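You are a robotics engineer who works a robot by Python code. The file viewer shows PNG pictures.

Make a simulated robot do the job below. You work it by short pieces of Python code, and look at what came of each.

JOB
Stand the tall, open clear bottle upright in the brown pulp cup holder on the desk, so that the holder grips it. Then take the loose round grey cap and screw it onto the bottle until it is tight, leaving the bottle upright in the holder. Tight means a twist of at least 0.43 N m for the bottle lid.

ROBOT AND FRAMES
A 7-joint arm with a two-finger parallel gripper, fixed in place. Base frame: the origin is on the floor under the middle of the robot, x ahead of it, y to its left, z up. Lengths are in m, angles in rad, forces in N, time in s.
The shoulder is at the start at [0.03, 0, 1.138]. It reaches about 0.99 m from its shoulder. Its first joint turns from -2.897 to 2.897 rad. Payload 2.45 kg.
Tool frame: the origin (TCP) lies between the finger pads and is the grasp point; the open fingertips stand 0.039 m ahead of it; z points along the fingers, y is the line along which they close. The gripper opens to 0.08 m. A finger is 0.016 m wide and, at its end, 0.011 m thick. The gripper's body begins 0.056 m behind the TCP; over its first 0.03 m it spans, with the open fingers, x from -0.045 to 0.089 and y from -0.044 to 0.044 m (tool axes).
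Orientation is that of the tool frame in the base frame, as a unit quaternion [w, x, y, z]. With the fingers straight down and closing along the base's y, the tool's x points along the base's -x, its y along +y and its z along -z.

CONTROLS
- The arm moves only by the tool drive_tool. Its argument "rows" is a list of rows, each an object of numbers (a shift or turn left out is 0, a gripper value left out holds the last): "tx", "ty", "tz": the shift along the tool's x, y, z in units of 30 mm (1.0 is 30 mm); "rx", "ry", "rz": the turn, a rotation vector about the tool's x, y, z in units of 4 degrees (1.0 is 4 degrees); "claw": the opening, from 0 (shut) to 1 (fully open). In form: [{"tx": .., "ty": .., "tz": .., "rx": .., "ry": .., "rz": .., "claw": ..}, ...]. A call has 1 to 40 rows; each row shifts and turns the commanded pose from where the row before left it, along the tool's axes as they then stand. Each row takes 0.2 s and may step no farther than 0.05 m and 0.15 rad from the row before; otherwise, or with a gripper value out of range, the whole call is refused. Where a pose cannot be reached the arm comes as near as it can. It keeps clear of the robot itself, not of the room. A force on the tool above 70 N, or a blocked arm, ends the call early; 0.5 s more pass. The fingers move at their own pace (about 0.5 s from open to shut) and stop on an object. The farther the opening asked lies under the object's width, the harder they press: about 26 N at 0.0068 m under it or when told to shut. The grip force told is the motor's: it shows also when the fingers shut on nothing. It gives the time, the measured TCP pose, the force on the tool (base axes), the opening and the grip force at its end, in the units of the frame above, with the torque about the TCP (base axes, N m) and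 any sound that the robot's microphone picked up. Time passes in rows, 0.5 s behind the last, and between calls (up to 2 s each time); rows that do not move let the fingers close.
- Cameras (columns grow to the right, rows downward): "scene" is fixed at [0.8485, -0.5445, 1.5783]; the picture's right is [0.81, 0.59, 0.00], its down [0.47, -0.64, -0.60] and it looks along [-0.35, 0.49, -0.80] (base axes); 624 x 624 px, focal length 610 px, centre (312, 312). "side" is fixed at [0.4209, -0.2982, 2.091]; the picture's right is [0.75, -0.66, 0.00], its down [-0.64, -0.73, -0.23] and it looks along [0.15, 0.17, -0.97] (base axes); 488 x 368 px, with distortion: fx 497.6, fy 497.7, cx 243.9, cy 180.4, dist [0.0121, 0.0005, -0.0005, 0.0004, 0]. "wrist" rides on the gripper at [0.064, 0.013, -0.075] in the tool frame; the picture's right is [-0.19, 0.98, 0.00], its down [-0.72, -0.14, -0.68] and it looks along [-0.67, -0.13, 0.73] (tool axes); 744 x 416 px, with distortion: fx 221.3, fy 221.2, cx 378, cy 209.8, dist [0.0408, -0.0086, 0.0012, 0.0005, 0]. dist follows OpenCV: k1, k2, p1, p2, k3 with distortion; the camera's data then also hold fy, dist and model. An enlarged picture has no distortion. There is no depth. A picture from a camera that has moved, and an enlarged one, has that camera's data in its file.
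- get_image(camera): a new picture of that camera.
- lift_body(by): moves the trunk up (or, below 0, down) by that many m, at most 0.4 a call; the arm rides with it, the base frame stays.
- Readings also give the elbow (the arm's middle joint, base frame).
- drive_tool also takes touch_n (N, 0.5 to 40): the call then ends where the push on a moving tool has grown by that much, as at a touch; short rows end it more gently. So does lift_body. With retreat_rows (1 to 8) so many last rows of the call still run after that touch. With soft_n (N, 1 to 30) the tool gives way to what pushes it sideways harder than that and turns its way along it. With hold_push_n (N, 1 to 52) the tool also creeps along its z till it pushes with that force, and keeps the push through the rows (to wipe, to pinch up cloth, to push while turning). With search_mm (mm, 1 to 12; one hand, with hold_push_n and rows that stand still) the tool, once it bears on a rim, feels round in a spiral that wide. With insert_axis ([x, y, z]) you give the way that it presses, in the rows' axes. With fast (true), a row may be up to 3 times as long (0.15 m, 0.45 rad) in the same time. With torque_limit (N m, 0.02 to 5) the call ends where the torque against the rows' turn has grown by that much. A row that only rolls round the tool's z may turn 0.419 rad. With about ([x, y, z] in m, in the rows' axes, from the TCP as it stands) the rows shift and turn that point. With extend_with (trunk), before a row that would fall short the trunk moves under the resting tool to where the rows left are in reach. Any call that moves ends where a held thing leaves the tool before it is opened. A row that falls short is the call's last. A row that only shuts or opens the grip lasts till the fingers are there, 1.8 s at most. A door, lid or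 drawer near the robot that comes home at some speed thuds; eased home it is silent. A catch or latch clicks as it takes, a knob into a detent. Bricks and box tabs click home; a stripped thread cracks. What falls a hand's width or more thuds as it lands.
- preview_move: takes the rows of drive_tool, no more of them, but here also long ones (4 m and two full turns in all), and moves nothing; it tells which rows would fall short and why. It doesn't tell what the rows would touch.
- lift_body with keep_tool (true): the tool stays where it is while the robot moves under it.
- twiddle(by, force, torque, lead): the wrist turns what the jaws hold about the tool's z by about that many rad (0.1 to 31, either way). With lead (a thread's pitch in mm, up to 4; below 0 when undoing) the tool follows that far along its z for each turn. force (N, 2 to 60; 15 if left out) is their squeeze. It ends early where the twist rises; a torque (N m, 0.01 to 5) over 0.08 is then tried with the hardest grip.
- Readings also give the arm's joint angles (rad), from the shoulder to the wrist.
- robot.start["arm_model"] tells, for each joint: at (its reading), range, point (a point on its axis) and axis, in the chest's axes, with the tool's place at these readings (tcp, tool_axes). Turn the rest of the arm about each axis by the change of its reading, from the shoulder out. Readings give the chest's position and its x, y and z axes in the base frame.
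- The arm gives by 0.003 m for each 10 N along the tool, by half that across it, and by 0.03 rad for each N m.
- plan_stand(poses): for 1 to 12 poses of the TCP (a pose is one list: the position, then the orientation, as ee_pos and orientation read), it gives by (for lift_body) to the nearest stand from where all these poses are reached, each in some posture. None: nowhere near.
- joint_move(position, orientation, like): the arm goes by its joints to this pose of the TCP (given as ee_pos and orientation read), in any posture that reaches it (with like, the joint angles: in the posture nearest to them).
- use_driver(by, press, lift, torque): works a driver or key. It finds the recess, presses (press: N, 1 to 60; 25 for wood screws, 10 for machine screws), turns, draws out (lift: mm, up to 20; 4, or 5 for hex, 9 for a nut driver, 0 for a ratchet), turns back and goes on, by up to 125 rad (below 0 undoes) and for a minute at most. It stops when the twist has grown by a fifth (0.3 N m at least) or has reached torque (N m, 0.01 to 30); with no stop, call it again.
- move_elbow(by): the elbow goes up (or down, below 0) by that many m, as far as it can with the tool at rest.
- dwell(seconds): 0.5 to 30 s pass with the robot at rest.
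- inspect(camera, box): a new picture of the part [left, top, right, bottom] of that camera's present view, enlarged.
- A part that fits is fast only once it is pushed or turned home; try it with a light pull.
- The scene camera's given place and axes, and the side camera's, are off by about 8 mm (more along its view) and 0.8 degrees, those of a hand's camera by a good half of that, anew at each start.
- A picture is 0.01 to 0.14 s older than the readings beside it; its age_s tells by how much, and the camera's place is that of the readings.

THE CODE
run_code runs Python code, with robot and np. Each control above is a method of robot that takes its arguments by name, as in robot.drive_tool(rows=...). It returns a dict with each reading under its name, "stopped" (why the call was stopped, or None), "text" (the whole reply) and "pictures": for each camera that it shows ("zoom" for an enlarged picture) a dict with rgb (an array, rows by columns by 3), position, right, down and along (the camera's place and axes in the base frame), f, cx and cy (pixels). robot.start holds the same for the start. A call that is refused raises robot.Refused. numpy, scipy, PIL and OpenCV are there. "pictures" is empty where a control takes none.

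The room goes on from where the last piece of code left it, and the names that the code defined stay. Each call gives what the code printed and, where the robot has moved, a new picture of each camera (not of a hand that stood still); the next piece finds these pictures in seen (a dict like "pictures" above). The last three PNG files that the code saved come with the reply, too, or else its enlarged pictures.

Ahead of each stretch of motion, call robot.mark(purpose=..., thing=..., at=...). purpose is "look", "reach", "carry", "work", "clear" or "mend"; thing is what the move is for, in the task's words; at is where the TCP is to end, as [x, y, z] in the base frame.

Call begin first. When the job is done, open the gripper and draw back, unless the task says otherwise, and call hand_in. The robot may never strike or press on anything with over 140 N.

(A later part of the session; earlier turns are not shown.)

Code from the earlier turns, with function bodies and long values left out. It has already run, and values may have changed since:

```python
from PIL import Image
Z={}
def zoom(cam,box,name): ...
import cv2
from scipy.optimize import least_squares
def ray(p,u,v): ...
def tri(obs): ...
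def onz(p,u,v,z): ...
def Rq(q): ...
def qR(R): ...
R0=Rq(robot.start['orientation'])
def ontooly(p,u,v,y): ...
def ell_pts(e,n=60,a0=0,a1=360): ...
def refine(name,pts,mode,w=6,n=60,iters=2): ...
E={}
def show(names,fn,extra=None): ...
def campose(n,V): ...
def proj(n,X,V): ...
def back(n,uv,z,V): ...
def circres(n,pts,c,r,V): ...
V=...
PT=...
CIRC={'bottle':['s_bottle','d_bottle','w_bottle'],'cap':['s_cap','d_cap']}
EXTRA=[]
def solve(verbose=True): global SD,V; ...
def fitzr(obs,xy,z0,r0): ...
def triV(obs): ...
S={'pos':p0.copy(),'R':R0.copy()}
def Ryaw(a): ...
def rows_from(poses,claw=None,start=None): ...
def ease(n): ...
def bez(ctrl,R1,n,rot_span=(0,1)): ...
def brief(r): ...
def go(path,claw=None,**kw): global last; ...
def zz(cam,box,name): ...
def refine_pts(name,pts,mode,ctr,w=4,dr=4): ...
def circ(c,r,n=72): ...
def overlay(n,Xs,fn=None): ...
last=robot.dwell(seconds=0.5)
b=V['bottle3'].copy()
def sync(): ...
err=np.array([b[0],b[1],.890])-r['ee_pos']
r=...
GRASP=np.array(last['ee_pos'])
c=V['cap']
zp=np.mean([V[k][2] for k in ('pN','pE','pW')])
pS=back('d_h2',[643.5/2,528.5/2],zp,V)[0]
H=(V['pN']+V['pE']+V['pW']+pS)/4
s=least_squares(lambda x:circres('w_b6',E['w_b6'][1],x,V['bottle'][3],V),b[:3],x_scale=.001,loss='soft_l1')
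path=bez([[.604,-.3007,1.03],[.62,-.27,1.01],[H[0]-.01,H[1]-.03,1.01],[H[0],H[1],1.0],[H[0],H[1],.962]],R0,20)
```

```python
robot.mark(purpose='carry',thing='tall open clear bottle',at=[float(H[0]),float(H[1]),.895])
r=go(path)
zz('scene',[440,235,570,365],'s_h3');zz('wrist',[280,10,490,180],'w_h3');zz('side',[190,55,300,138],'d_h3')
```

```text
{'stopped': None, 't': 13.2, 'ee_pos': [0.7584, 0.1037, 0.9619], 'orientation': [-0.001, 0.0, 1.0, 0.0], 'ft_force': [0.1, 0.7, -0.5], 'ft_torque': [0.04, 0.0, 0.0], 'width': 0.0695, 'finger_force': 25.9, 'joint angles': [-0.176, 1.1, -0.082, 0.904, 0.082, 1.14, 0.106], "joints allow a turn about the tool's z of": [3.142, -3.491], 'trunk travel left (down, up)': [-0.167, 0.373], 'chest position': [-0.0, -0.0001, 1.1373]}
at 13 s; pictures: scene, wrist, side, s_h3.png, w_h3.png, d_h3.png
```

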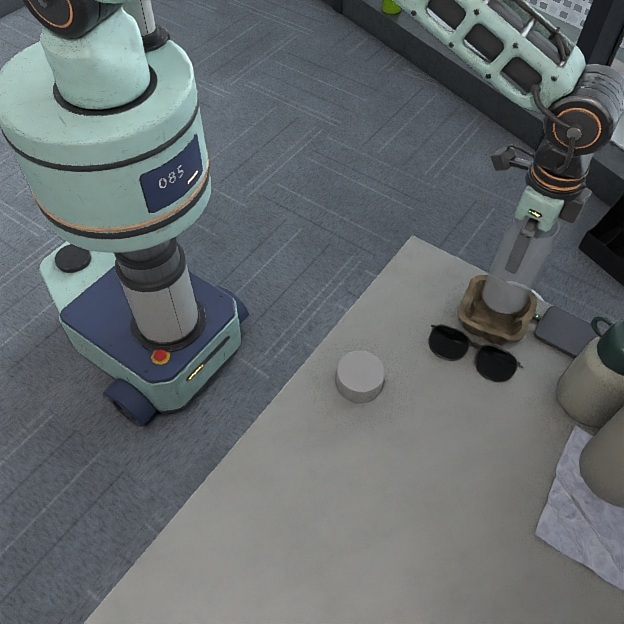

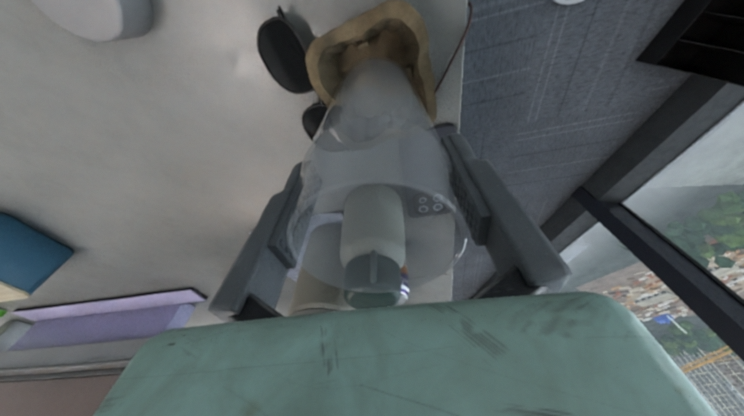

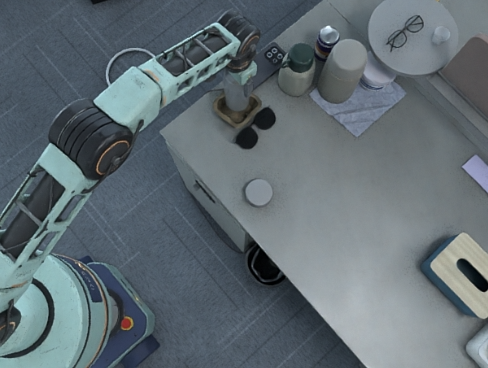

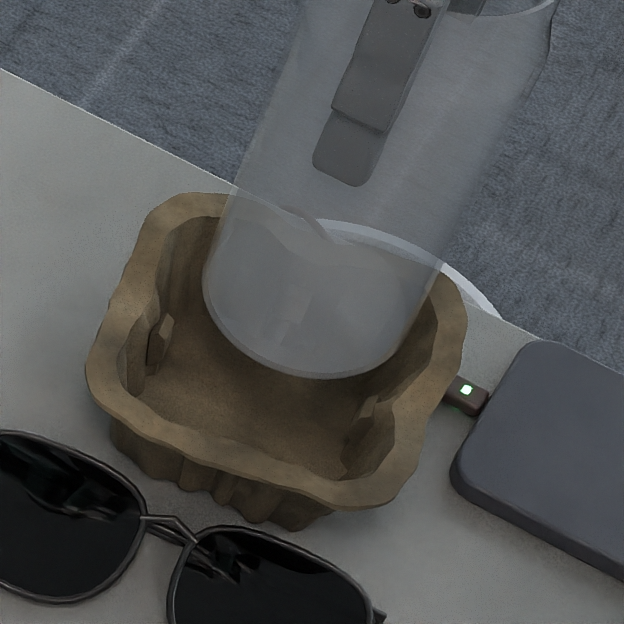

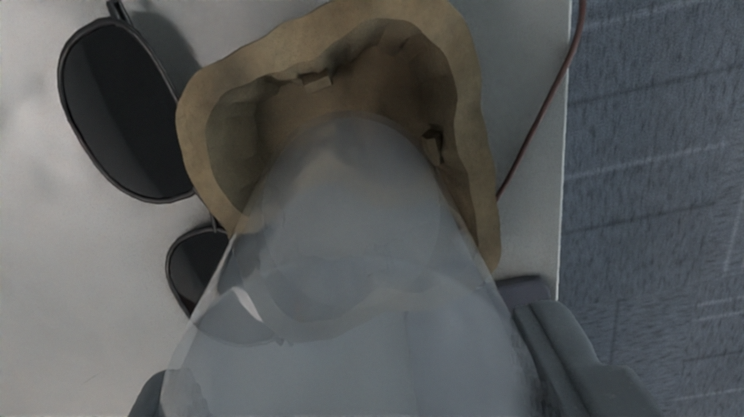

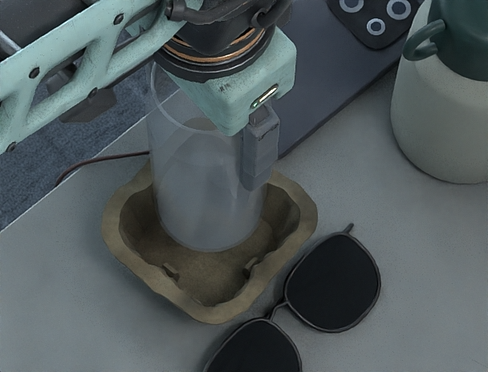

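```python
E['s_h3']=refine_pts('s_h3',[(203,280),(208,310),(228,340),(260,364),(300,378),(340,378),(378,365),(402,345)],'fall',np.array([310,290]))
E['d_h3']=refine_pts('d_h3',[(165,232),(182,246),(208,253),(232,247),(252,233)],'fall',np.array([208,198]))
E['w_h3']=refine_pts('w_h3',[(280,152),(305,126),(347,114),(385,121),(415,145)],'fall',np.array([350,200]))
ee=np.array(last['ee_pos'])
s=least_squares(lambda x:np.concatenate([circres(n,E[n][1],x[:3],x[3],V) for n in ('s_h3','d_h3','w_h3')]),np.r_[ee-[0,0,.14],.034],x_scale=.001);print(s.x,s.x[:3]-ee,s.fun.round(1))
foot=s.x
pads=np.array([V['pN'],V['pE'],V['pW'],pS])
for n in ('s_h3','d_h3','w_h3'): overlay(n,[circ(foot,foot[3]),pads,circ(ee+[0,0,.026],.0302)])
print(proj('w_h3',pads,V))
zz('wrist',[325,20,435,82],'w_h4');overlay('w_h4',[circ(foot,foot[3]),pads]);print(proj('w_h4',pads,V))
Image.fromarray(cv2.convertScaleAbs(np.array(Image.open('w_h4.png')),alpha=1.8)).save('w_h4.png')
```

```text
[0.76030334 0.10415193 0.82451657 0.03376716] [ 0.00190334  0.00045193 -0.13738343] [ 1.2  1.   0.5 -0.3 -0.1 -0.7 -0.8 -0.  -0.1  0.4  0.4  1.2  1.1  1.5 -5.   2.  -4.4  4.2]
[[440.97515486 155.83847711]
 [377.42183474 277.42166685]
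 [318.44604655  85.17528988]
 [268.73938146 222.96104156]]
[[592.88037043 364.4275009 ]
 [419.84683837 695.45613515]
 [259.27632973 172.03627964]
 [123.94241149 547.17884085]]
at 13 s; pictures: d_h3.png, w_h3.png, w_h4.png
```

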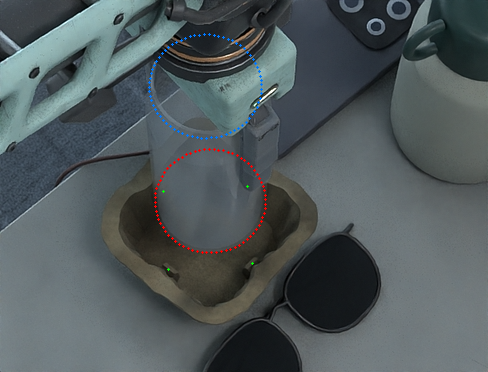

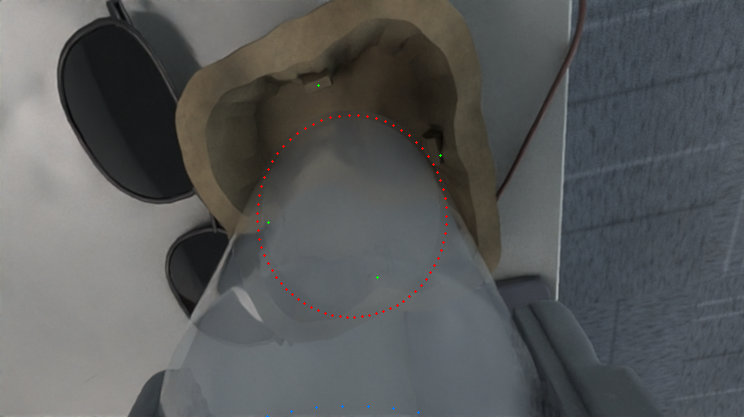

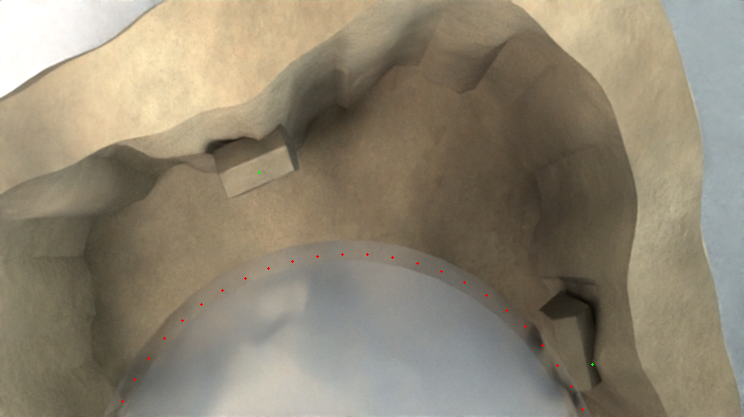

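```python
PT['pW'].append(('w_h4',253.5,159.5));PT['pN'].append(('w_h4',584.5,353))
E['w_h4']=refine_pts('w_h4',[(125,375),(165,320),(220,272),(280,248),(350,240),(420,249),(480,277),(530,320)],'fall',np.array([350,490]),w=6)
V['foot']=foot.copy();CIRC['foot']=['s_h3','d_h3','w_h4']
CIRC['cap']=['s_cap','d_cap','w_cap5']
solve()
zp=np.mean([V[k][2] for k in ('pN','pE','pW')]);pS=back('d_h2',[643.5/2,528.5/2],zp,V)[0]
H=(V['pN']+V['pE']+V['pW']+pS)/4;print('H',H,'foot',V['foot'],V['foot'][:3]-ee, 'shift',H[:2]-V['foot'][:2])
```

```text
cam_s [-0.0031 -0.0001 -0.0048 -0.0186  0.0125  0.0051] [0.0021 0.0021 0.0016 0.0025 0.0022 0.0014]
cam_d [-0.0002 -0.0027  0.0095  0.0028  0.0056 -0.0012] [0.0033 0.0035 0.0019 0.0027 0.0026 0.0014]
cam_w [-0.0002  0.0018  0.0019  0.011  -0.0018  0.0027] [0.0002 0.0007 0.0011 0.001  0.001  0.0016]
bottle [ 0.621  -0.3656  0.9176  0.0301] [0.0007 0.0003 0.0013 0.0001]
cap [ 0.6403 -0.1211  0.7832  0.0361] [0.0005 0.0004 0.0013 0.0001]
pad [ 0.0071  0.038  -0.0216  0.0404] [0.0002 0.0009 0.0011 0.0003]
corner [0.5512 0.1993 0.7475] [0.0007 0.0011 0.0021]
cloth1 [ 0.9558 -0.1808  0.7541] [0.0011 0.0008 0.0019]
cloth2 [0.9416 0.0027 0.7532] [0.0009 0.0008 0.0018]
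bottle3 [ 0.6041 -0.301   0.9176  0.0301] [0.0005 0.0002 0.0013 0.0001]
pN [0.7516 0.1395 0.7822] [0.0005 0.0004 0.0015]
pE [0.7935 0.1069 0.7833] [0.0006 0.0009 0.0018]
pW [0.72   0.0978 0.7824] [0.0005 0.0004 0.0014]
foot [0.7591 0.103  0.822  0.0336] [0.0005 0.0003 0.0013 0.0002]
{'priors': 2.7, 'priord': 1.5, 'priorw': 2.4, 'corners_area': 0.3, 'cornerd_corner': 0.9, 'cornerw_corner': 0.5, 'cloth1s_cloth': 0.3, 'cloth1d_cloth': 0.2, 'cloth1w_cloth': 0.2, 'cloth2s_cloth': 1.0, 'cloth2d_cloth': 0.3, 'cloth2w_cloth': 0.5, 'cloth2w_cl2': 1.1, 'pNd_h2': 0.3, 'pNs_h2': 0.0, 'pNw_h4': 0.1, 'pEd_h2': 0.3, 'pEs_h2': 0.2, 'pWd_h2': 0.2, 'pWs_h2': 0.2, 'pWw_h4': 0.2, 'bottles_bottle': 1.2, 'bottled_bottle': 1.3, 'bottlew_bottle': 1.1, 'caps_cap': 1.8, 'capd_cap': 1.2, 'capw_cap5': 1.8, 'bottle3w_b5': 2.4, 'bottle3s_b5': 1.5, 'foots_h3': 0.7, 'footd_h3': 0.6, 'footw_h4': 5.5, 'fp0w_fl': 0.8, 'fp1w_fl': 0.5, 'fp2w_fl': 0.3, 'fp3w_fl': 0.6, 'fp4w_fr': 0.6, 'fp5w_fr': 1.3, 'fp6w_fr': 0.6, 'fp7w_fr': 1.0, 'fp8s_hand': 0.7, 'fp9s_hand': 0.6, 'pad': 0.8, 'x0': 0.2}
H [0.75675114 0.10253715 0.78265223] foot [0.75913236 0.1029754  0.82202209 0.03359245] [ 0.00073236 -0.0007246  -0.13987791] shift [-0.00238121 -0.00043824]
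at 13 s; pictures: none, as the robot has not moved
```

```python
T=S['pos'][:2]+[-.0022,-.0003]
robot.mark(purpose='carry',thing='tall open clear bottle',at=[float(T[0]),float(T[1]),.895])
path=[([S['pos'][0]-.0015,T[1],.958],R0)]+[([T[0],T[1],z],R0) for z in np.arange(.953,.889,-.005)]
r=go(path,touch_n=8)
zz('scene',[440,235,570,365],'s_h5');
```

```text
{'stopped': None, 't': 16.4, 'ee_pos': [0.7561, 0.1042, 0.8948], 'orientation': [-0.001, 0.0, 1.0, 0.001], 'ft_force': [-0.4, -0.3, 4.4], 'ft_torque': [0.01, 0.07, 0.0], 'width': 0.0695, 'finger_force': 25.0, 'joint angles': [-0.175, 1.189, -0.077, 0.911, 0.084, 1.045, 0.103], "joints allow a turn about the tool's z of": [3.142, -3.491], 'trunk travel left (down, up)': [-0.167, 0.373], 'chest position': [-0.0005, -0.0002, 1.1373]}
at 16 s; pictures: scene, wrist, side, s_h5.png
```

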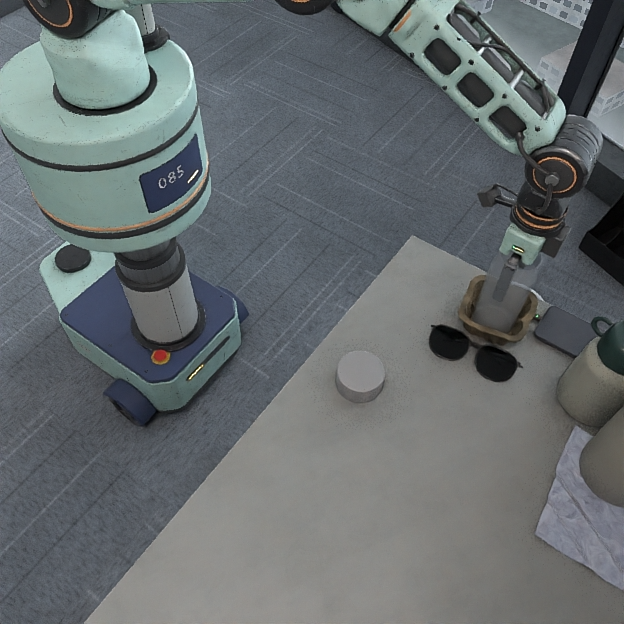

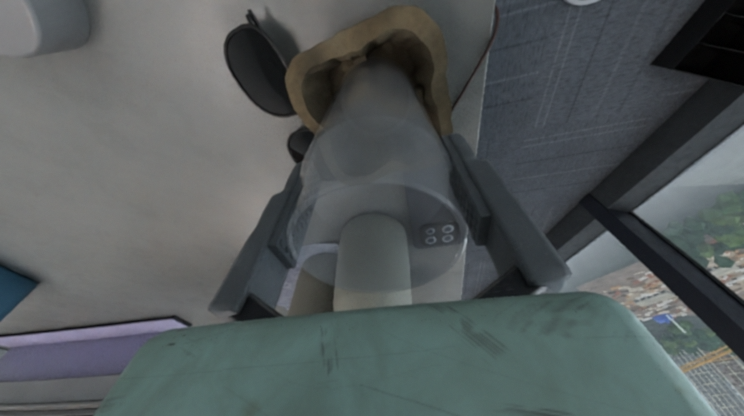

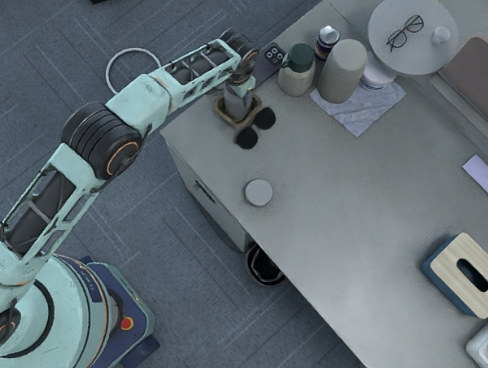

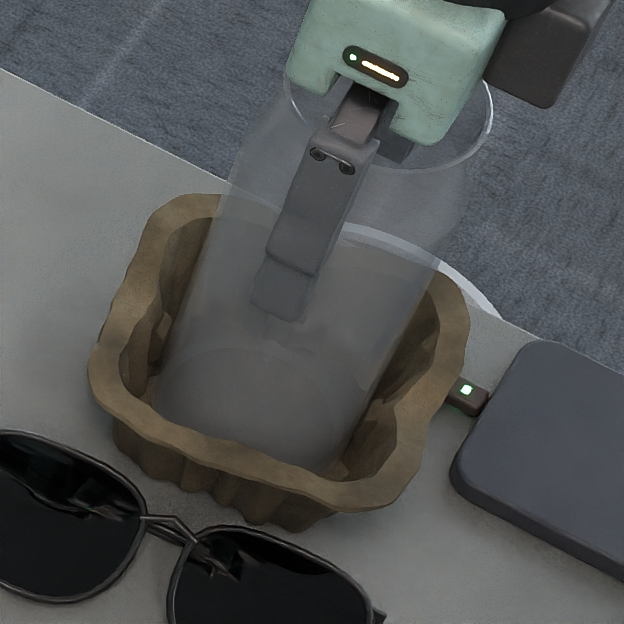

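```python
robot.mark(purpose='work',thing='bottle in the pulp cup holder',at=[float(T[0]),float(T[1]),.892])
z0=S['pos'][2]
path=[([T[0],T[1],z0-dz],R0) for dz in (.0015,.003,.0045,.006,.0075,.009)]
r=go(path,touch_n=16);print(r['text'])
zz('scene',[440,235,570,365],'s_h6');zz('wrist',[230,0,530,310],'w_h6');
```

```text
{'stopped': None, 't': 17.9, 'ee_pos': [0.7566, 0.1046, 0.8944], 'orientation': [0.0, 0.0, 1.0, 0.001], 'ft_force': [-2.3, -1.1, 20.0], 'ft_torque': [-0.02, 0.22, 0.03], 'width': 0.0695, 'finger_force': 25.8, 'joint angles': [-0.175, 1.196, -0.077, 0.901, 0.084, 1.051, 0.105], "joints allow a turn about the tool's z of": [3.142, -3.491], 'trunk travel left (down, up)': [-0.167, 0.373], 'chest position': [-0.001, 0.0001, 1.1392]}
t: 17.9
ee_pos: [0.7566, 0.1046, 0.8944]
orientation: [0.0, 0.0, 1.0, 0.001]
ft_force: [-2.3, -1.1, 20.0]
ft_torque: [-0.02, 0.22, 0.03]
width: 0.0695
finger_force: 25.8
joint angles: [-0.175, 1.196, -0.077, 0.901, 0.084, 1.051, 0.105]
elbow: [0.4165, 0.0632, 1.2508]
joints allow a turn about the tool's z of: [3.142, -3.491]
trunk travel left (down, up): [-0.167, 0.373]
chest position: [-0.001, 0.0001, 1.1392]
chest axes: [[1.0, -0.0001, 0.0011], [0.0001, 1.0, 0.0002], [-0.0011, -0.0002, 1.0]]
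at 18 s; pictures: scene, wrist, side, s_h6.png, w_h6.png
```

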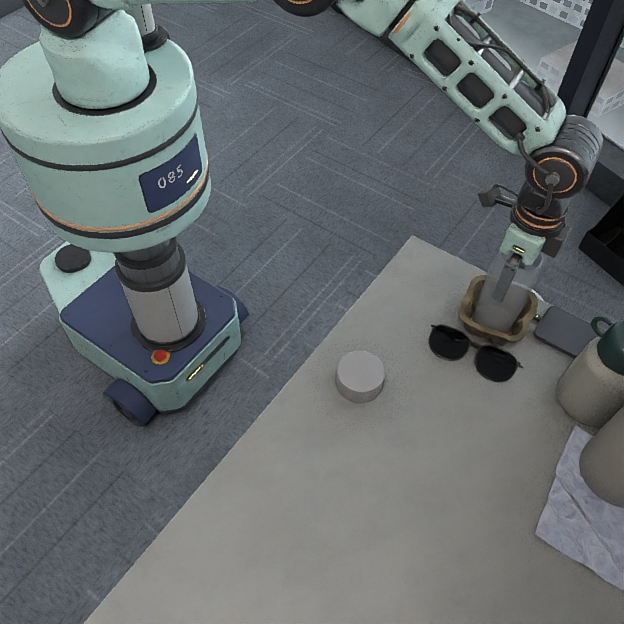

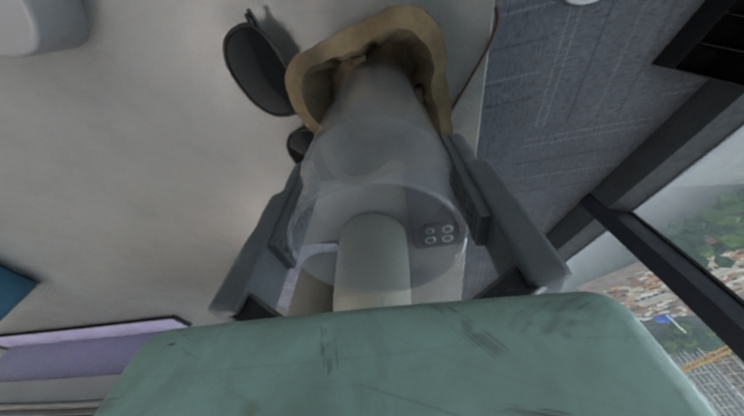

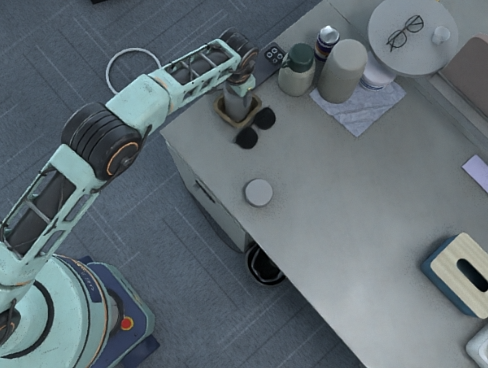

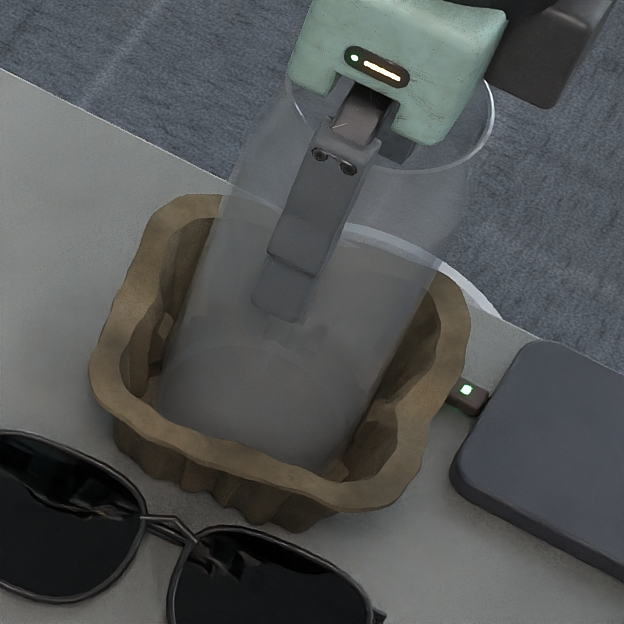

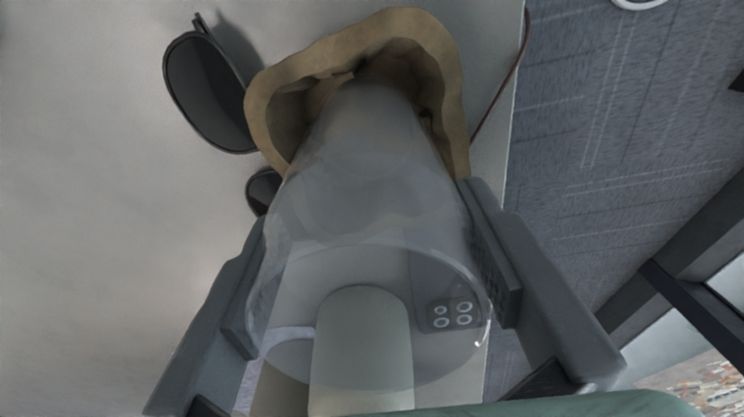

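```python
robot.mark(purpose='work',thing='bottle in the pulp cup holder (light pull check)',at=[float(T[0]),float(T[1]),.8985])
path=[([T[0],T[1],z],R0) for z in (.889,.894,.8985,.8985,.8985,.8985)]
r=go(path)
zz('scene',[440,235,570,365],'s_h7');
Image.fromarray(np.hstack([Z['s_h6']['rgb'],Z['s_h7']['rgb']])).save('s_h7.png')
```

```text
{'stopped': None, 't': 19.2, 'ee_pos': [0.756, 0.1041, 0.8985], 'orientation': [-0.001, 0.0, 1.0, 0.0], 'ft_force': [0.8, -1.0, -2.3], 'mean force': [-0.23, -0.32, -1.59], 'ft_torque': [-0.01, 0.01, -0.01], 'width': 0.0695, 'finger_force': 24.7, 'joint angles': [-0.176, 1.18, -0.077, 0.92, 0.082, 1.045, 0.105], "joints allow a turn about the tool's z of": [3.142, -3.491], 'trunk travel left (down, up)': [-0.167, 0.373], 'chest position': [0.0003, -0.0005, 1.1379]}
at 19 s; pictures: scene, wrist, side, s_h7.png
```

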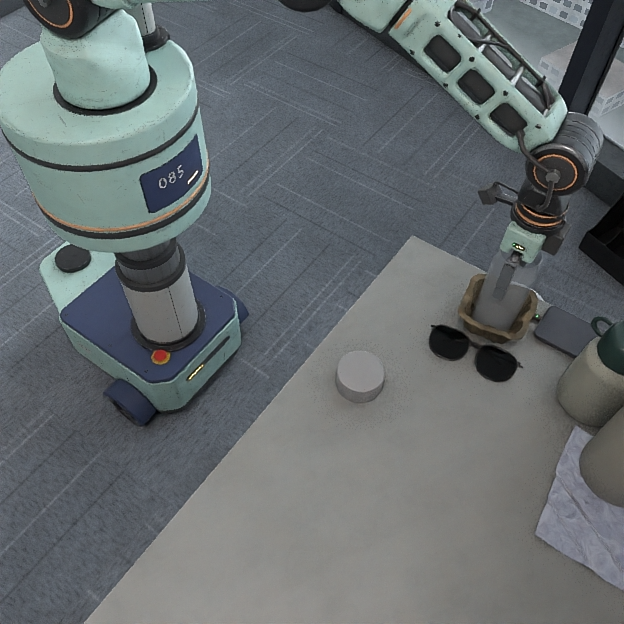

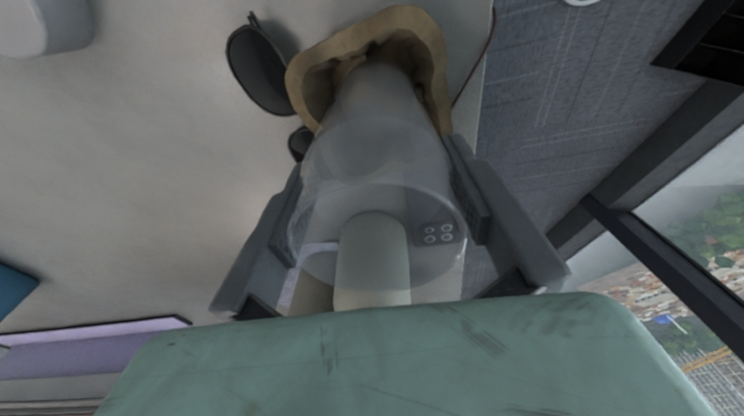

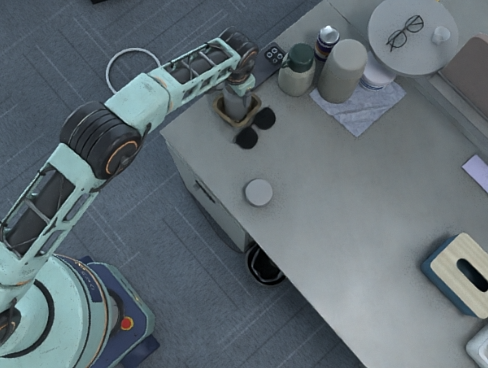

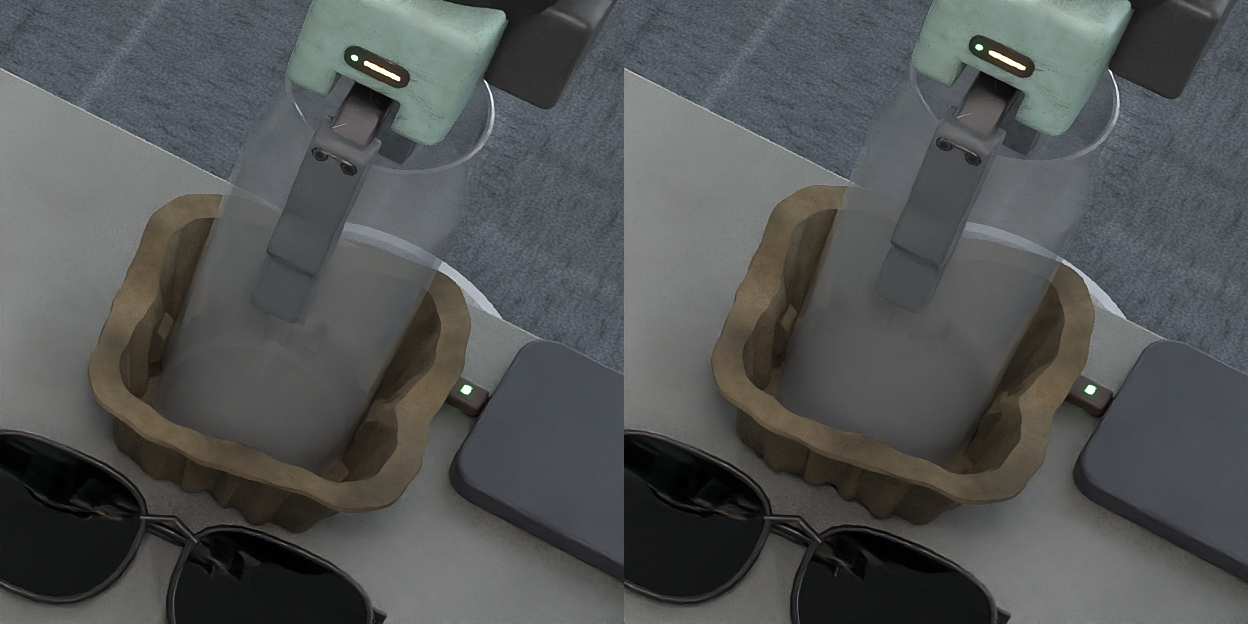

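```python
robot.mark(purpose='work',thing='bottle in the pulp cup holder',at=[float(T[0]),float(T[1]),.8945])
r=go([([T[0],T[1],z],R0) for z in (.896,.8935,.8915)])
robot.mark(purpose='clear',thing='tall open clear bottle',at=[float(T[0]),float(T[1]),.975])
r=go([([T[0],T[1],z],R0) for z in (.8945,.8945,.8945)],[0,1,1])
if r['width']>.078:
    r=go(bez([[T[0],T[1],.975]],R0,6),1.0)
    zz('scene',[450,215,580,345],'s_m1');zz('wrist',[270,20,510,200],'w_m1');zz('side',[196,62,278,124],'d_m1')
```

```text
{'stopped': None, 't': 20.0, 'ee_pos': [0.7573, 0.1037, 0.8948], 'orientation': [0.0, 0.0, 1.0, 0.002], 'ft_force': [-0.3, 0.2, 5.1], 'ft_torque': [0.04, 0.02, -0.01], 'width': 0.0695, 'finger_force': 24.9, 'joint angles': [-0.175, 1.185, -0.075, 0.916, 0.084, 1.042, 0.105], "joints allow a turn about the tool's z of": [3.142, -3.491], 'trunk travel left (down, up)': [-0.167, 0.373], 'chest position': [-0.0002, -0.0006, 1.1381]}
{'stopped': None, 't': 21.3, 'ee_pos': [0.7562, 0.1046, 0.8937], 'orientation': [0.0, 0.0, 1.0, 0.001], 'ft_force': [0.2, -0.1, -0.3], 'mean force': [0.29, 0.09, 0.04], 'ft_torque': [-0.03, 0.05, 0.02], 'width': 0.0801, 'finger_force': 0.0, 'joint angles': [-0.175, 1.189, -0.075, 0.915, 0.084, 1.04, 0.105], "joints allow a turn about the tool's z of": [3.142, -3.491], 'trunk travel left (down, up)': [-0.167, 0.373], 'chest position': [0.0002, -0.0005, 1.138]}
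{'stopped': None, 't': 23.0, 'ee_pos': [0.7571, 0.1053, 0.9746], 'orientation': [0.0, 0.0, 1.0, 0.001], 'ft_force': [0.1, 0.3, -0.1], 'ft_torque': [-0.02, -0.02, 0.02], 'width': 0.0801, 'finger_force': 0.2, 'joint angles': [-0.176, 1.075, -0.077, 0.92, 0.077, 1.148, 0.108], "joints allow a turn about the tool's z of": [3.142, -3.491], 'trunk travel left (down, up)': [-0.167, 0.373], 'chest position': [0.0003, -0.0005, 1.138]}
at 23 s; pictures: scene, wrist, side, s_m1.png, w_m1.png, d_m1.png
```

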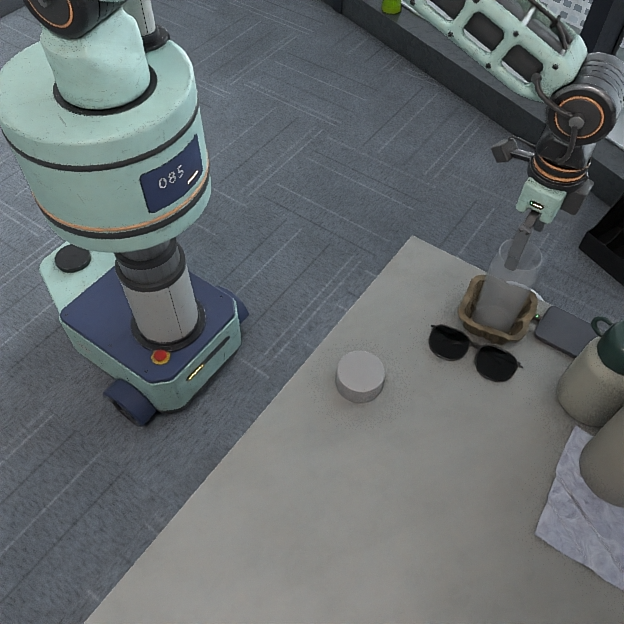

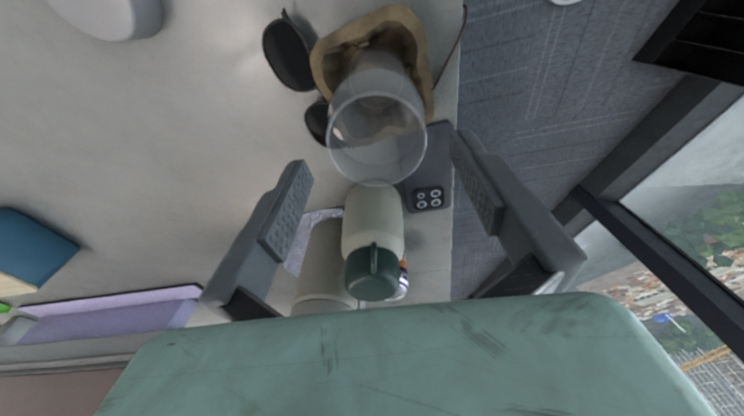

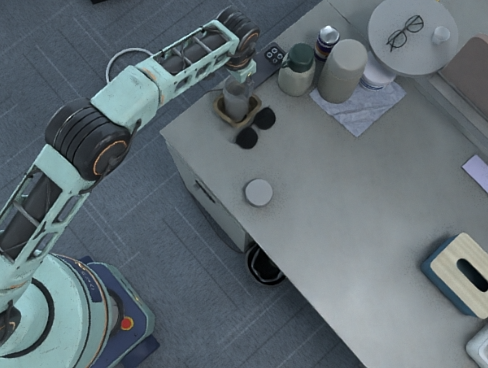

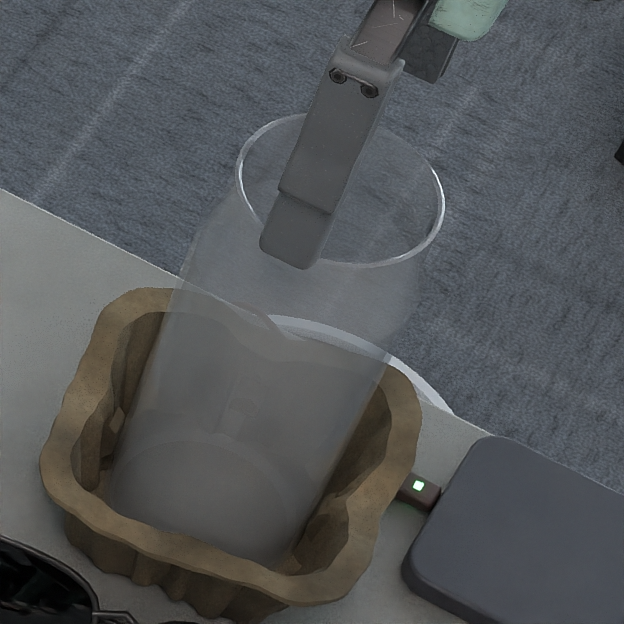

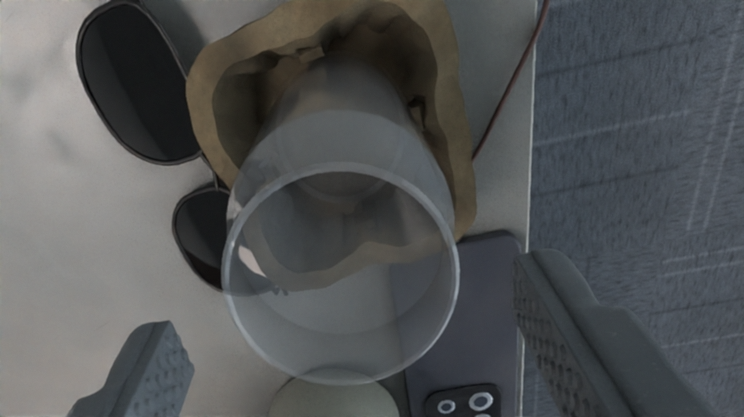

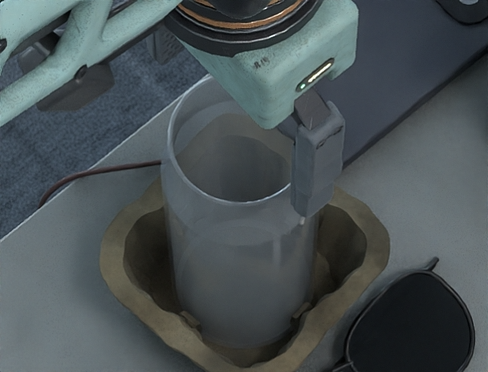

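```python
E['w_m1']=refine('w_m1',[(225,272),(255,200),(340,166),(425,200),(457,272),(425,347),(340,382),(258,350)],'ridge',4)
E['s_m1']=refine_pts('s_m1',[(285,118),(255,135),(239,170),(250,208),(335,263),(375,264),(415,250),(440,215),(435,178),(405,143)],'ridge',np.array([340,190]),dr=3)
V['mouth']=np.array([.757,.104,.92,.03]);CIRC['mouth']=['w_m1','s_m1']
EXTRA.append(lambda W:(W['mouth'][3:]-W['bottle'][3:])/.0001)
solve(False);print(V['mouth'],V['cap'])
c=V['cap'];R1=Ryaw(np.radians(85))
path=bez([[.72,.03,.99],[c[0],c[1],.97],[c[0],c[1],.838]],R1,17)
print(np.array([p for p,_ in path]).round(3))
pv=robot.preview_move(rows=rows_from(path));print(pv['text'])
if 'every row' in pv['text']:
    robot.mark(purpose='reach',thing='loose round grey cap',at=[float(c[0]),float(c[1]),.795])
    r=go(path,1.0)
    zz('wrist',[270,20,510,200],'w_c1');overlay('w_c1',[circ(c,c[3])]);zz('scene',[305,305,425,425],'s_c1');overlay('s_c1',[circ(c,c[3])])
```

```text
[0.7573358  0.1051047  0.9200946  0.03011351] [ 0.6402242  -0.12099259  0.78321344  0.03608984]
[[ 0.754  0.101  0.976]
 [ 0.75   0.093  0.977]
 [ 0.744  0.08   0.978]
 [ 0.736  0.063  0.979]
 [ 0.725  0.043  0.979]
 [ 0.714  0.021  0.977]
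 [ 0.702 -0.003  0.972]
 [ 0.689 -0.027  0.965]
 [ 0.677 -0.051  0.954]
 [ 0.665 -0.073  0.94 ]
 [ 0.656 -0.092  0.923]
 [ 0.648 -0.105  0.903]
 [ 0.644 -0.114  0.883]
 [ 0.641 -0.119  0.865]
 [ 0.64  -0.121  0.851]
 [ 0.64  -0.121  0.841]
 [ 0.64  -0.121  0.838]]
every row is in reach
{'stopped': None, 't': 26.8, 'ee_pos': [0.6391, -0.1214, 0.8388], 'orientation': [-0.001, -0.674, 0.739, 0.002], 'ft_force': [-0.9, 0.2, 0.1], 'ft_torque': [0.01, 0.0, 0.03], 'width': 0.0801, 'finger_force': 0.0, 'joint angles': [0.328, 1.03, 0.202, 1.48, -0.286, 0.665, -1.475], "joints allow a turn about the tool's z of": [5.411, -1.92], 'trunk travel left (down, up)': [-0.167, 0.373], 'chest position': [0.0001, -0.0005, 1.1384]}
at 27 s; pictures: scene, wrist, side, w_c1.png, s_c1.png
```

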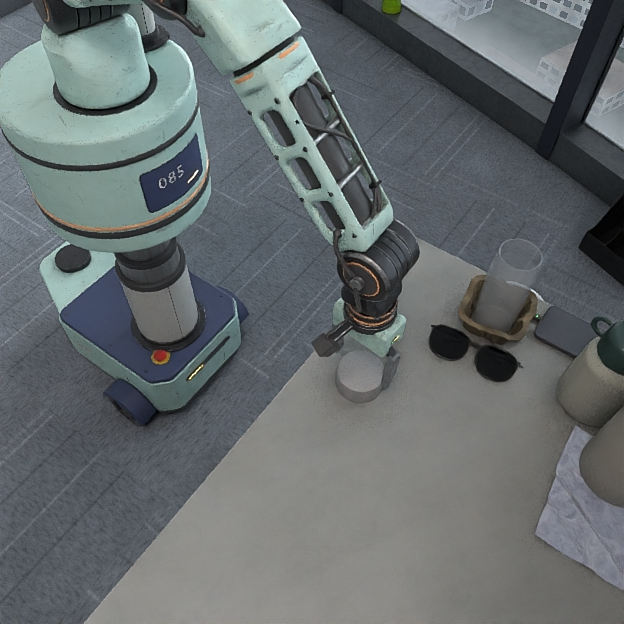

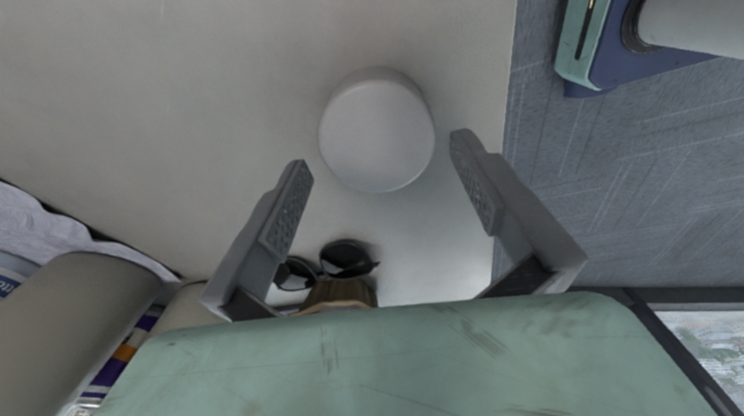

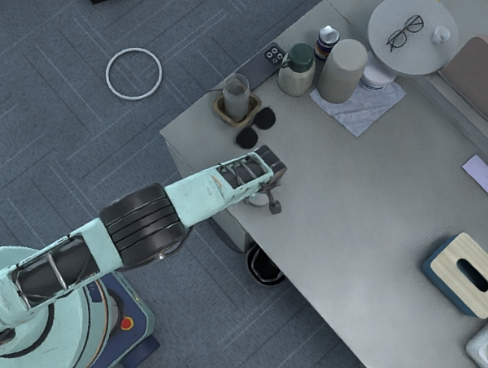

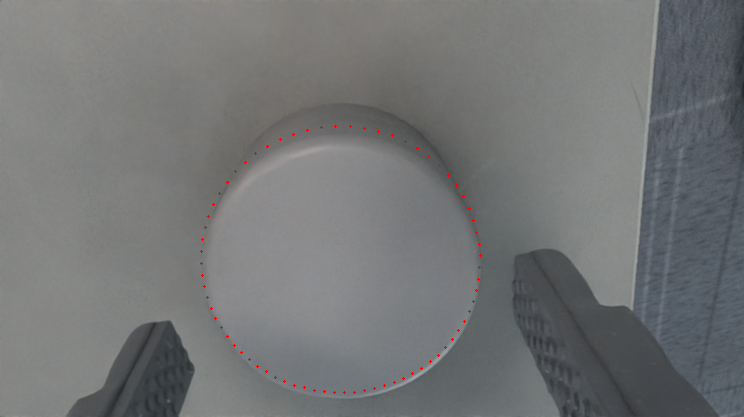

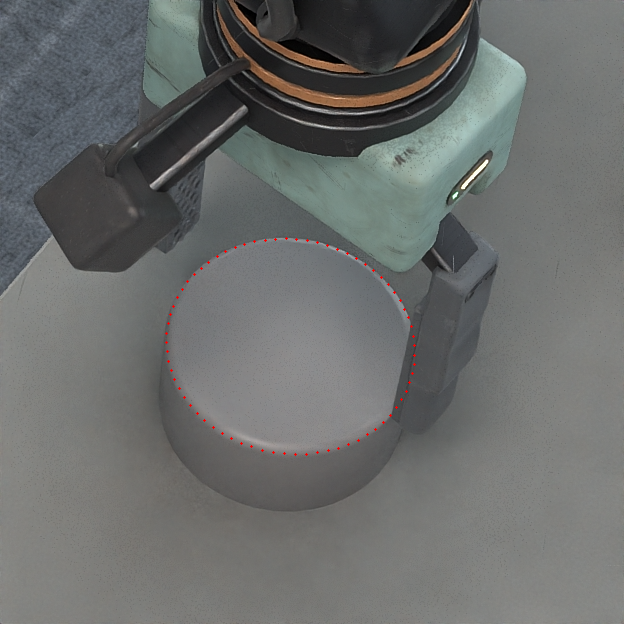

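```python
zz('scene',[475,220,561,306],'s_m2');zz('side',[206,62,268,110],'d_m2')
m=V['mouth']
for n in ('s_m2','d_m2'): E[n]=refine(n,proj(n,circ(m,m[3],12),V),'ridge',6)
CIRC['mouth']=['w_m1','s_m2','d_m2']
E['w_c1']=refine_pts('w_c1',[(201,270),(208,310),(235,355),(280,387),(340,398),(395,387),(440,358),(470,315),(481,265)],'fall',np.array([341,265]))
E['w_c1b']=refine_pts('w_c1',[(250,148),(275,123),(310,107),(345,103),(385,111),(420,133),(440,157)],'rise',np.array([343,215]))
Z['w_c1b']=Z['w_c1'];Z['s_capb']=Z['s_cap'];Z['d_capb']=Z['d_cap'];Z['w_cap5b']=Z['w_cap5'];Z['w_cap6b']=Z['w_cap6']
E['s_capb']=refine_pts('s_cap',[(154,345),(180,412),(240,458),(305,469),(370,455),(420,410)],'rise',np.array([297,345]))
E['d_capb']=refine_pts('d_cap',[(240,274),(190,256),(290,259),(215,270),(268,270)],'rise',np.array([241,195]))
E['w_cap5b']=refine_pts('w_cap5',[(175,265),(190,205),(230,147),(285,97),(340,71)],'rise',np.array([320,210]))
V['capb']=np.array([c[0],c[1],.75,.0365]);CIRC['capb']=['w_c1b','s_capb','d_capb','w_cap5b'];CIRC['cap'].append('w_c1')
EXTRA.append(lambda W:(W['capb'][:2]-W['cap'][:2])/.0004)
solve()
show(['s_m2','d_m2','w_c1'],'o1.png')
```

```text
cam_s [-0.0073 -0.0011 -0.0027 -0.0181  0.0173  0.002 ] [0.0013 0.0017 0.001  0.0019 0.0014 0.001 ]
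cam_d [-0.0047 -0.0008  0.0076  0.0048  0.008  -0.0028] [0.0024 0.0023 0.0013 0.0018 0.0018 0.0008]
cam_w [-0.0001  0.002   0.0004  0.0108  0.0003  0.0055] [0.0002 0.0007 0.0008 0.0009 0.0007 0.0008]
bottle [ 0.6202 -0.3646  0.9191  0.03  ] [0.0003 0.0002 0.0011 0.0001]
cap [ 0.6398 -0.1198  0.7849  0.036 ] [0.0001 0.0002 0.0011 0.0001]
pad [ 0.0071  0.0381 -0.0222  0.041 ] [0.0002 0.0009 0.001  0.0002]
corner [0.5505 0.1998 0.7513] [0.0005 0.0009 0.0016]
cloth1 [ 0.9547 -0.1795  0.7571] [0.0007 0.0007 0.0017]
cloth2 [0.9408 0.0036 0.7563] [0.0006 0.0008 0.0014]
bottle3 [ 0.6033 -0.3003  0.9191  0.03  ] [0.0003 0.0001 0.0011 0.0001]
pN [0.7508 0.1405 0.7848] [0.0002 0.0003 0.0012]
pE [0.7927 0.1082 0.7856] [0.0003 0.0008 0.0016]
pW [0.7193 0.099  0.7846] [0.0002 0.0002 0.0012]
foot [0.7582 0.1039 0.8241 0.0334] [0.0002 0.0001 0.0011 0.0001]
mouth [0.7565 0.1057 0.9218 0.0301] [0.0002 0.0002 0.0011 0.0001]
capb [ 0.6396 -0.1196  0.7509  0.0368] [0.0002 0.0002 0.0012 0.0002]
{'priors': 3.2, 'priord': 1.7, 'priorw': 2.6, 'corners_area': 1.1, 'cornerd_corner': 1.0, 'cornerw_corner': 0.8, 'cloth1s_cloth': 0.3, 'cloth1d_cloth': 0.6, 'cloth1w_cloth': 0.5, 'cloth2s_cloth': 1.4, 'cloth2d_cloth': 0.6, 'cloth2w_cloth': 0.7, 'cloth2w_cl2': 1.7, 'pNd_h2': 0.6, 'pNs_h2': 0.3, 'pNw_h4': 0.3, 'pEd_h2': 0.3, 'pEs_h2': 0.2, 'pWd_h2': 0.2, 'pWs_h2': 0.2, 'pWw_h4': 0.1, 'bottles_bottle': 1.3, 'bottled_bottle': 1.2, 'bottlew_bottle': 1.0, 'caps_cap': 2.1, 'capd_cap': 1.4, 'capw_cap5': 2.1, 'capw_c1': 2.7, 'bottle3w_b5': 2.7, 'bottle3s_b5': 1.7, 'foots_h3': 0.6, 'footd_h3': 1.2, 'footw_h4': 5.5, 'mouthw_m1': 2.1, 'mouths_m2': 1.9, 'mouthd_m2': 1.3, 'capbw_c1b': 1.7, 'capbs_capb': 0.9, 'capbd_capb': 0.5, 'capbw_cap5b': 2.3, 'fp0w_fl': 0.2, 'fp1w_fl': 1.1, 'fp2w_fl': 0.9, 'fp3w_fl': 0.7, 'fp4w_fr':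 1.4, 'fp5w_fr': 1.6, 'fp6w_fr': 1.1, 'fp7w_fr': 0.6, 'fp8s_hand': 0.2, 'fp9s_hand': 0.6, 'pad': 1.4, 'x0': 0.1, 'x1': 0.3, 'x2': 0.7}
at 27 s; pictures: s_m2.png, d_m2.png, o1.png
```

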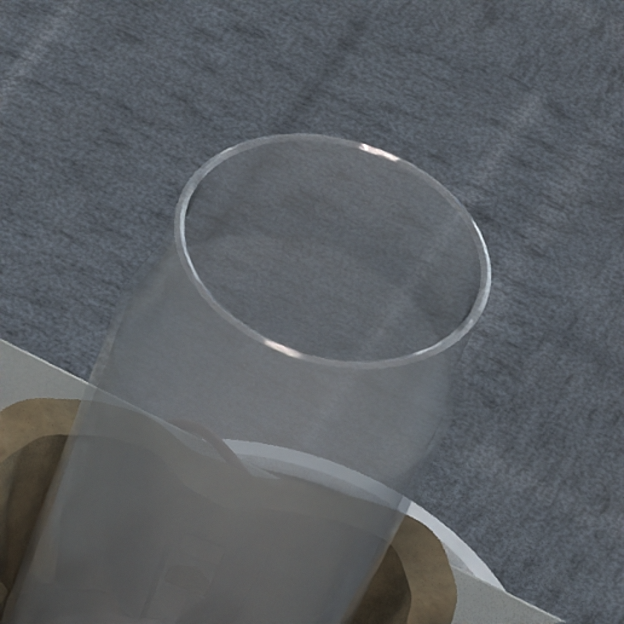

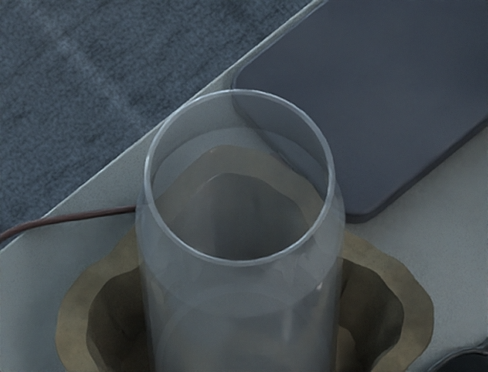

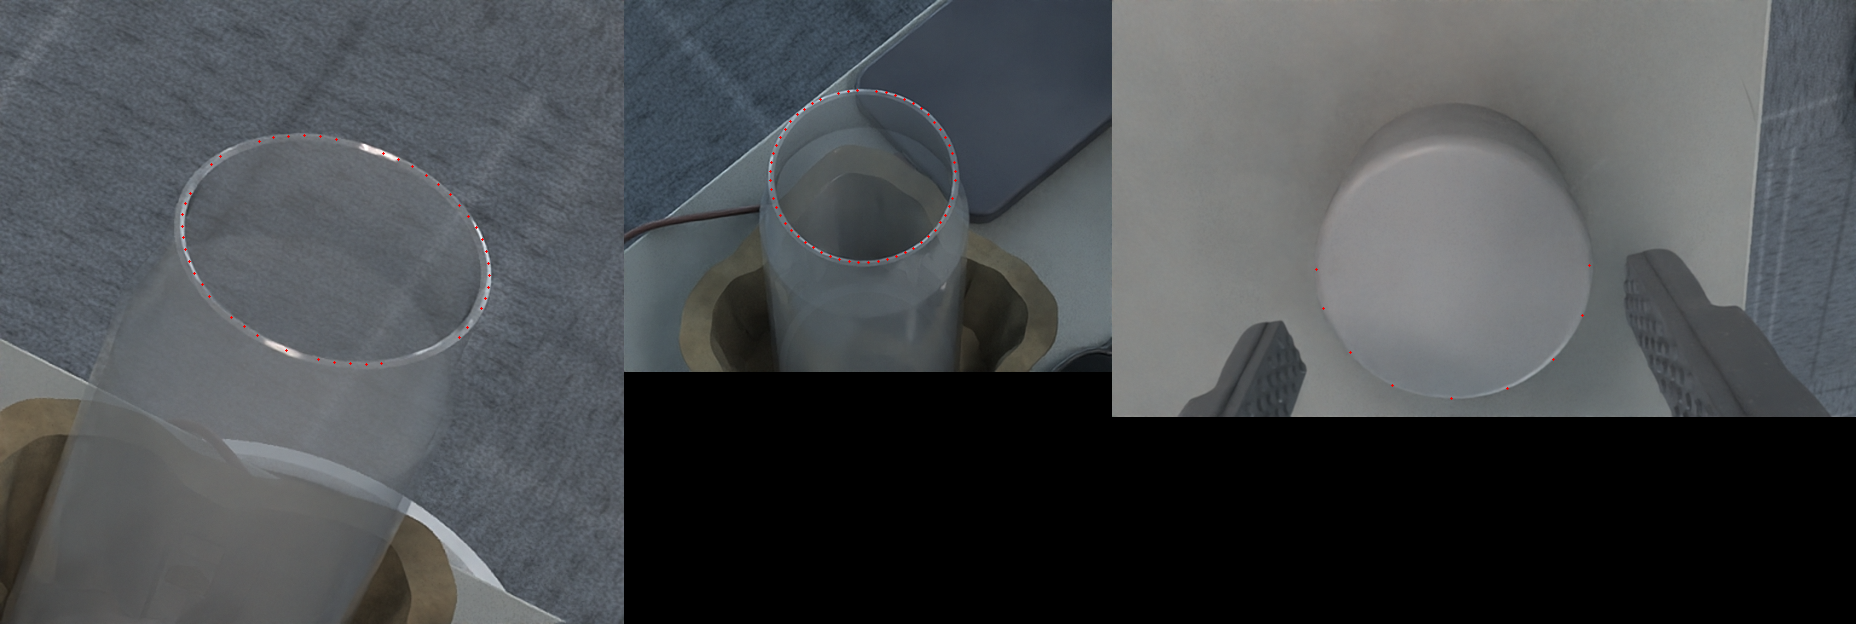

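```python
c=np.array([.6397,-.1197])
robot.mark(purpose='reach',thing='loose round grey cap',at=[.6397,-.1197,.7945])
r=go(bez([[.6403,-.1195,.83],[.6403,-.1195,.7945]],R1,5),1.0)
err=c-r['ee_pos'][:2];print(err)
if not r['stopped'] and np.linalg.norm(r['ft_force'])<3 and np.abs(err).max()<.003:
    zz('wrist',[250,50,510,250],'w_c2');overlay('w_c2',[circ(V['cap'],V['cap'][3]),circ(V['capb'],V['capb'][3])])
    tgt=S['pos']+[err[0],err[1],0]
    r=go([(tgt,R1)]*3,[.95,.85,0.0])
    zz('wrist',[250,50,510,250],'w_c3');overlay('w_c3',[circ(V['cap'],V['cap'][3]),circ(V['capb'],V['capb'][3])])
```

```text
{'stopped': None, 't': 28.2, 'ee_pos': [0.6419, -0.1183, 0.7948], 'orientation': [-0.001, -0.674, 0.739, 0.002], 'ft_force': [0.2, -0.7, 0.0], 'ft_torque': [0.0, -0.01, 0.04], 'width': 0.0801, 'finger_force': 0.0, 'joint angles': [0.314, 1.112, 0.19, 1.443, -0.298, 0.618, -1.464], "joints allow a turn about the tool's z of": [5.411, -1.92], 'trunk travel left (down, up)': [-0.167, 0.373], 'chest position': [0.0002, -0.0006, 1.1384]}
[-0.0022 -0.0014]
{'stopped': None, 't': 29.3, 'ee_pos': [0.6381, -0.121, 0.7947], 'orientation': [-0.002, -0.674, 0.739, 0.002], 'ft_force': [-0.5, -0.1, 0.5], 'mean force': [-0.32, 0.46, 0.21], 'ft_torque': [-0.02, 0.02, 0.01], 'width': 0.0728, 'finger_force': 25.5, 'joint angles': [0.318, 1.112, 0.188, 1.449, -0.298, 0.616, -1.466], "joints allow a turn about the tool's z of": [5.411, -1.92], 'trunk travel left (down, up)': [-0.167, 0.373], 'chest position': [0.0002, -0.0006, 1.1384]}
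at 29 s; pictures: scene, wrist, side, w_c2.png, w_c3.png
```

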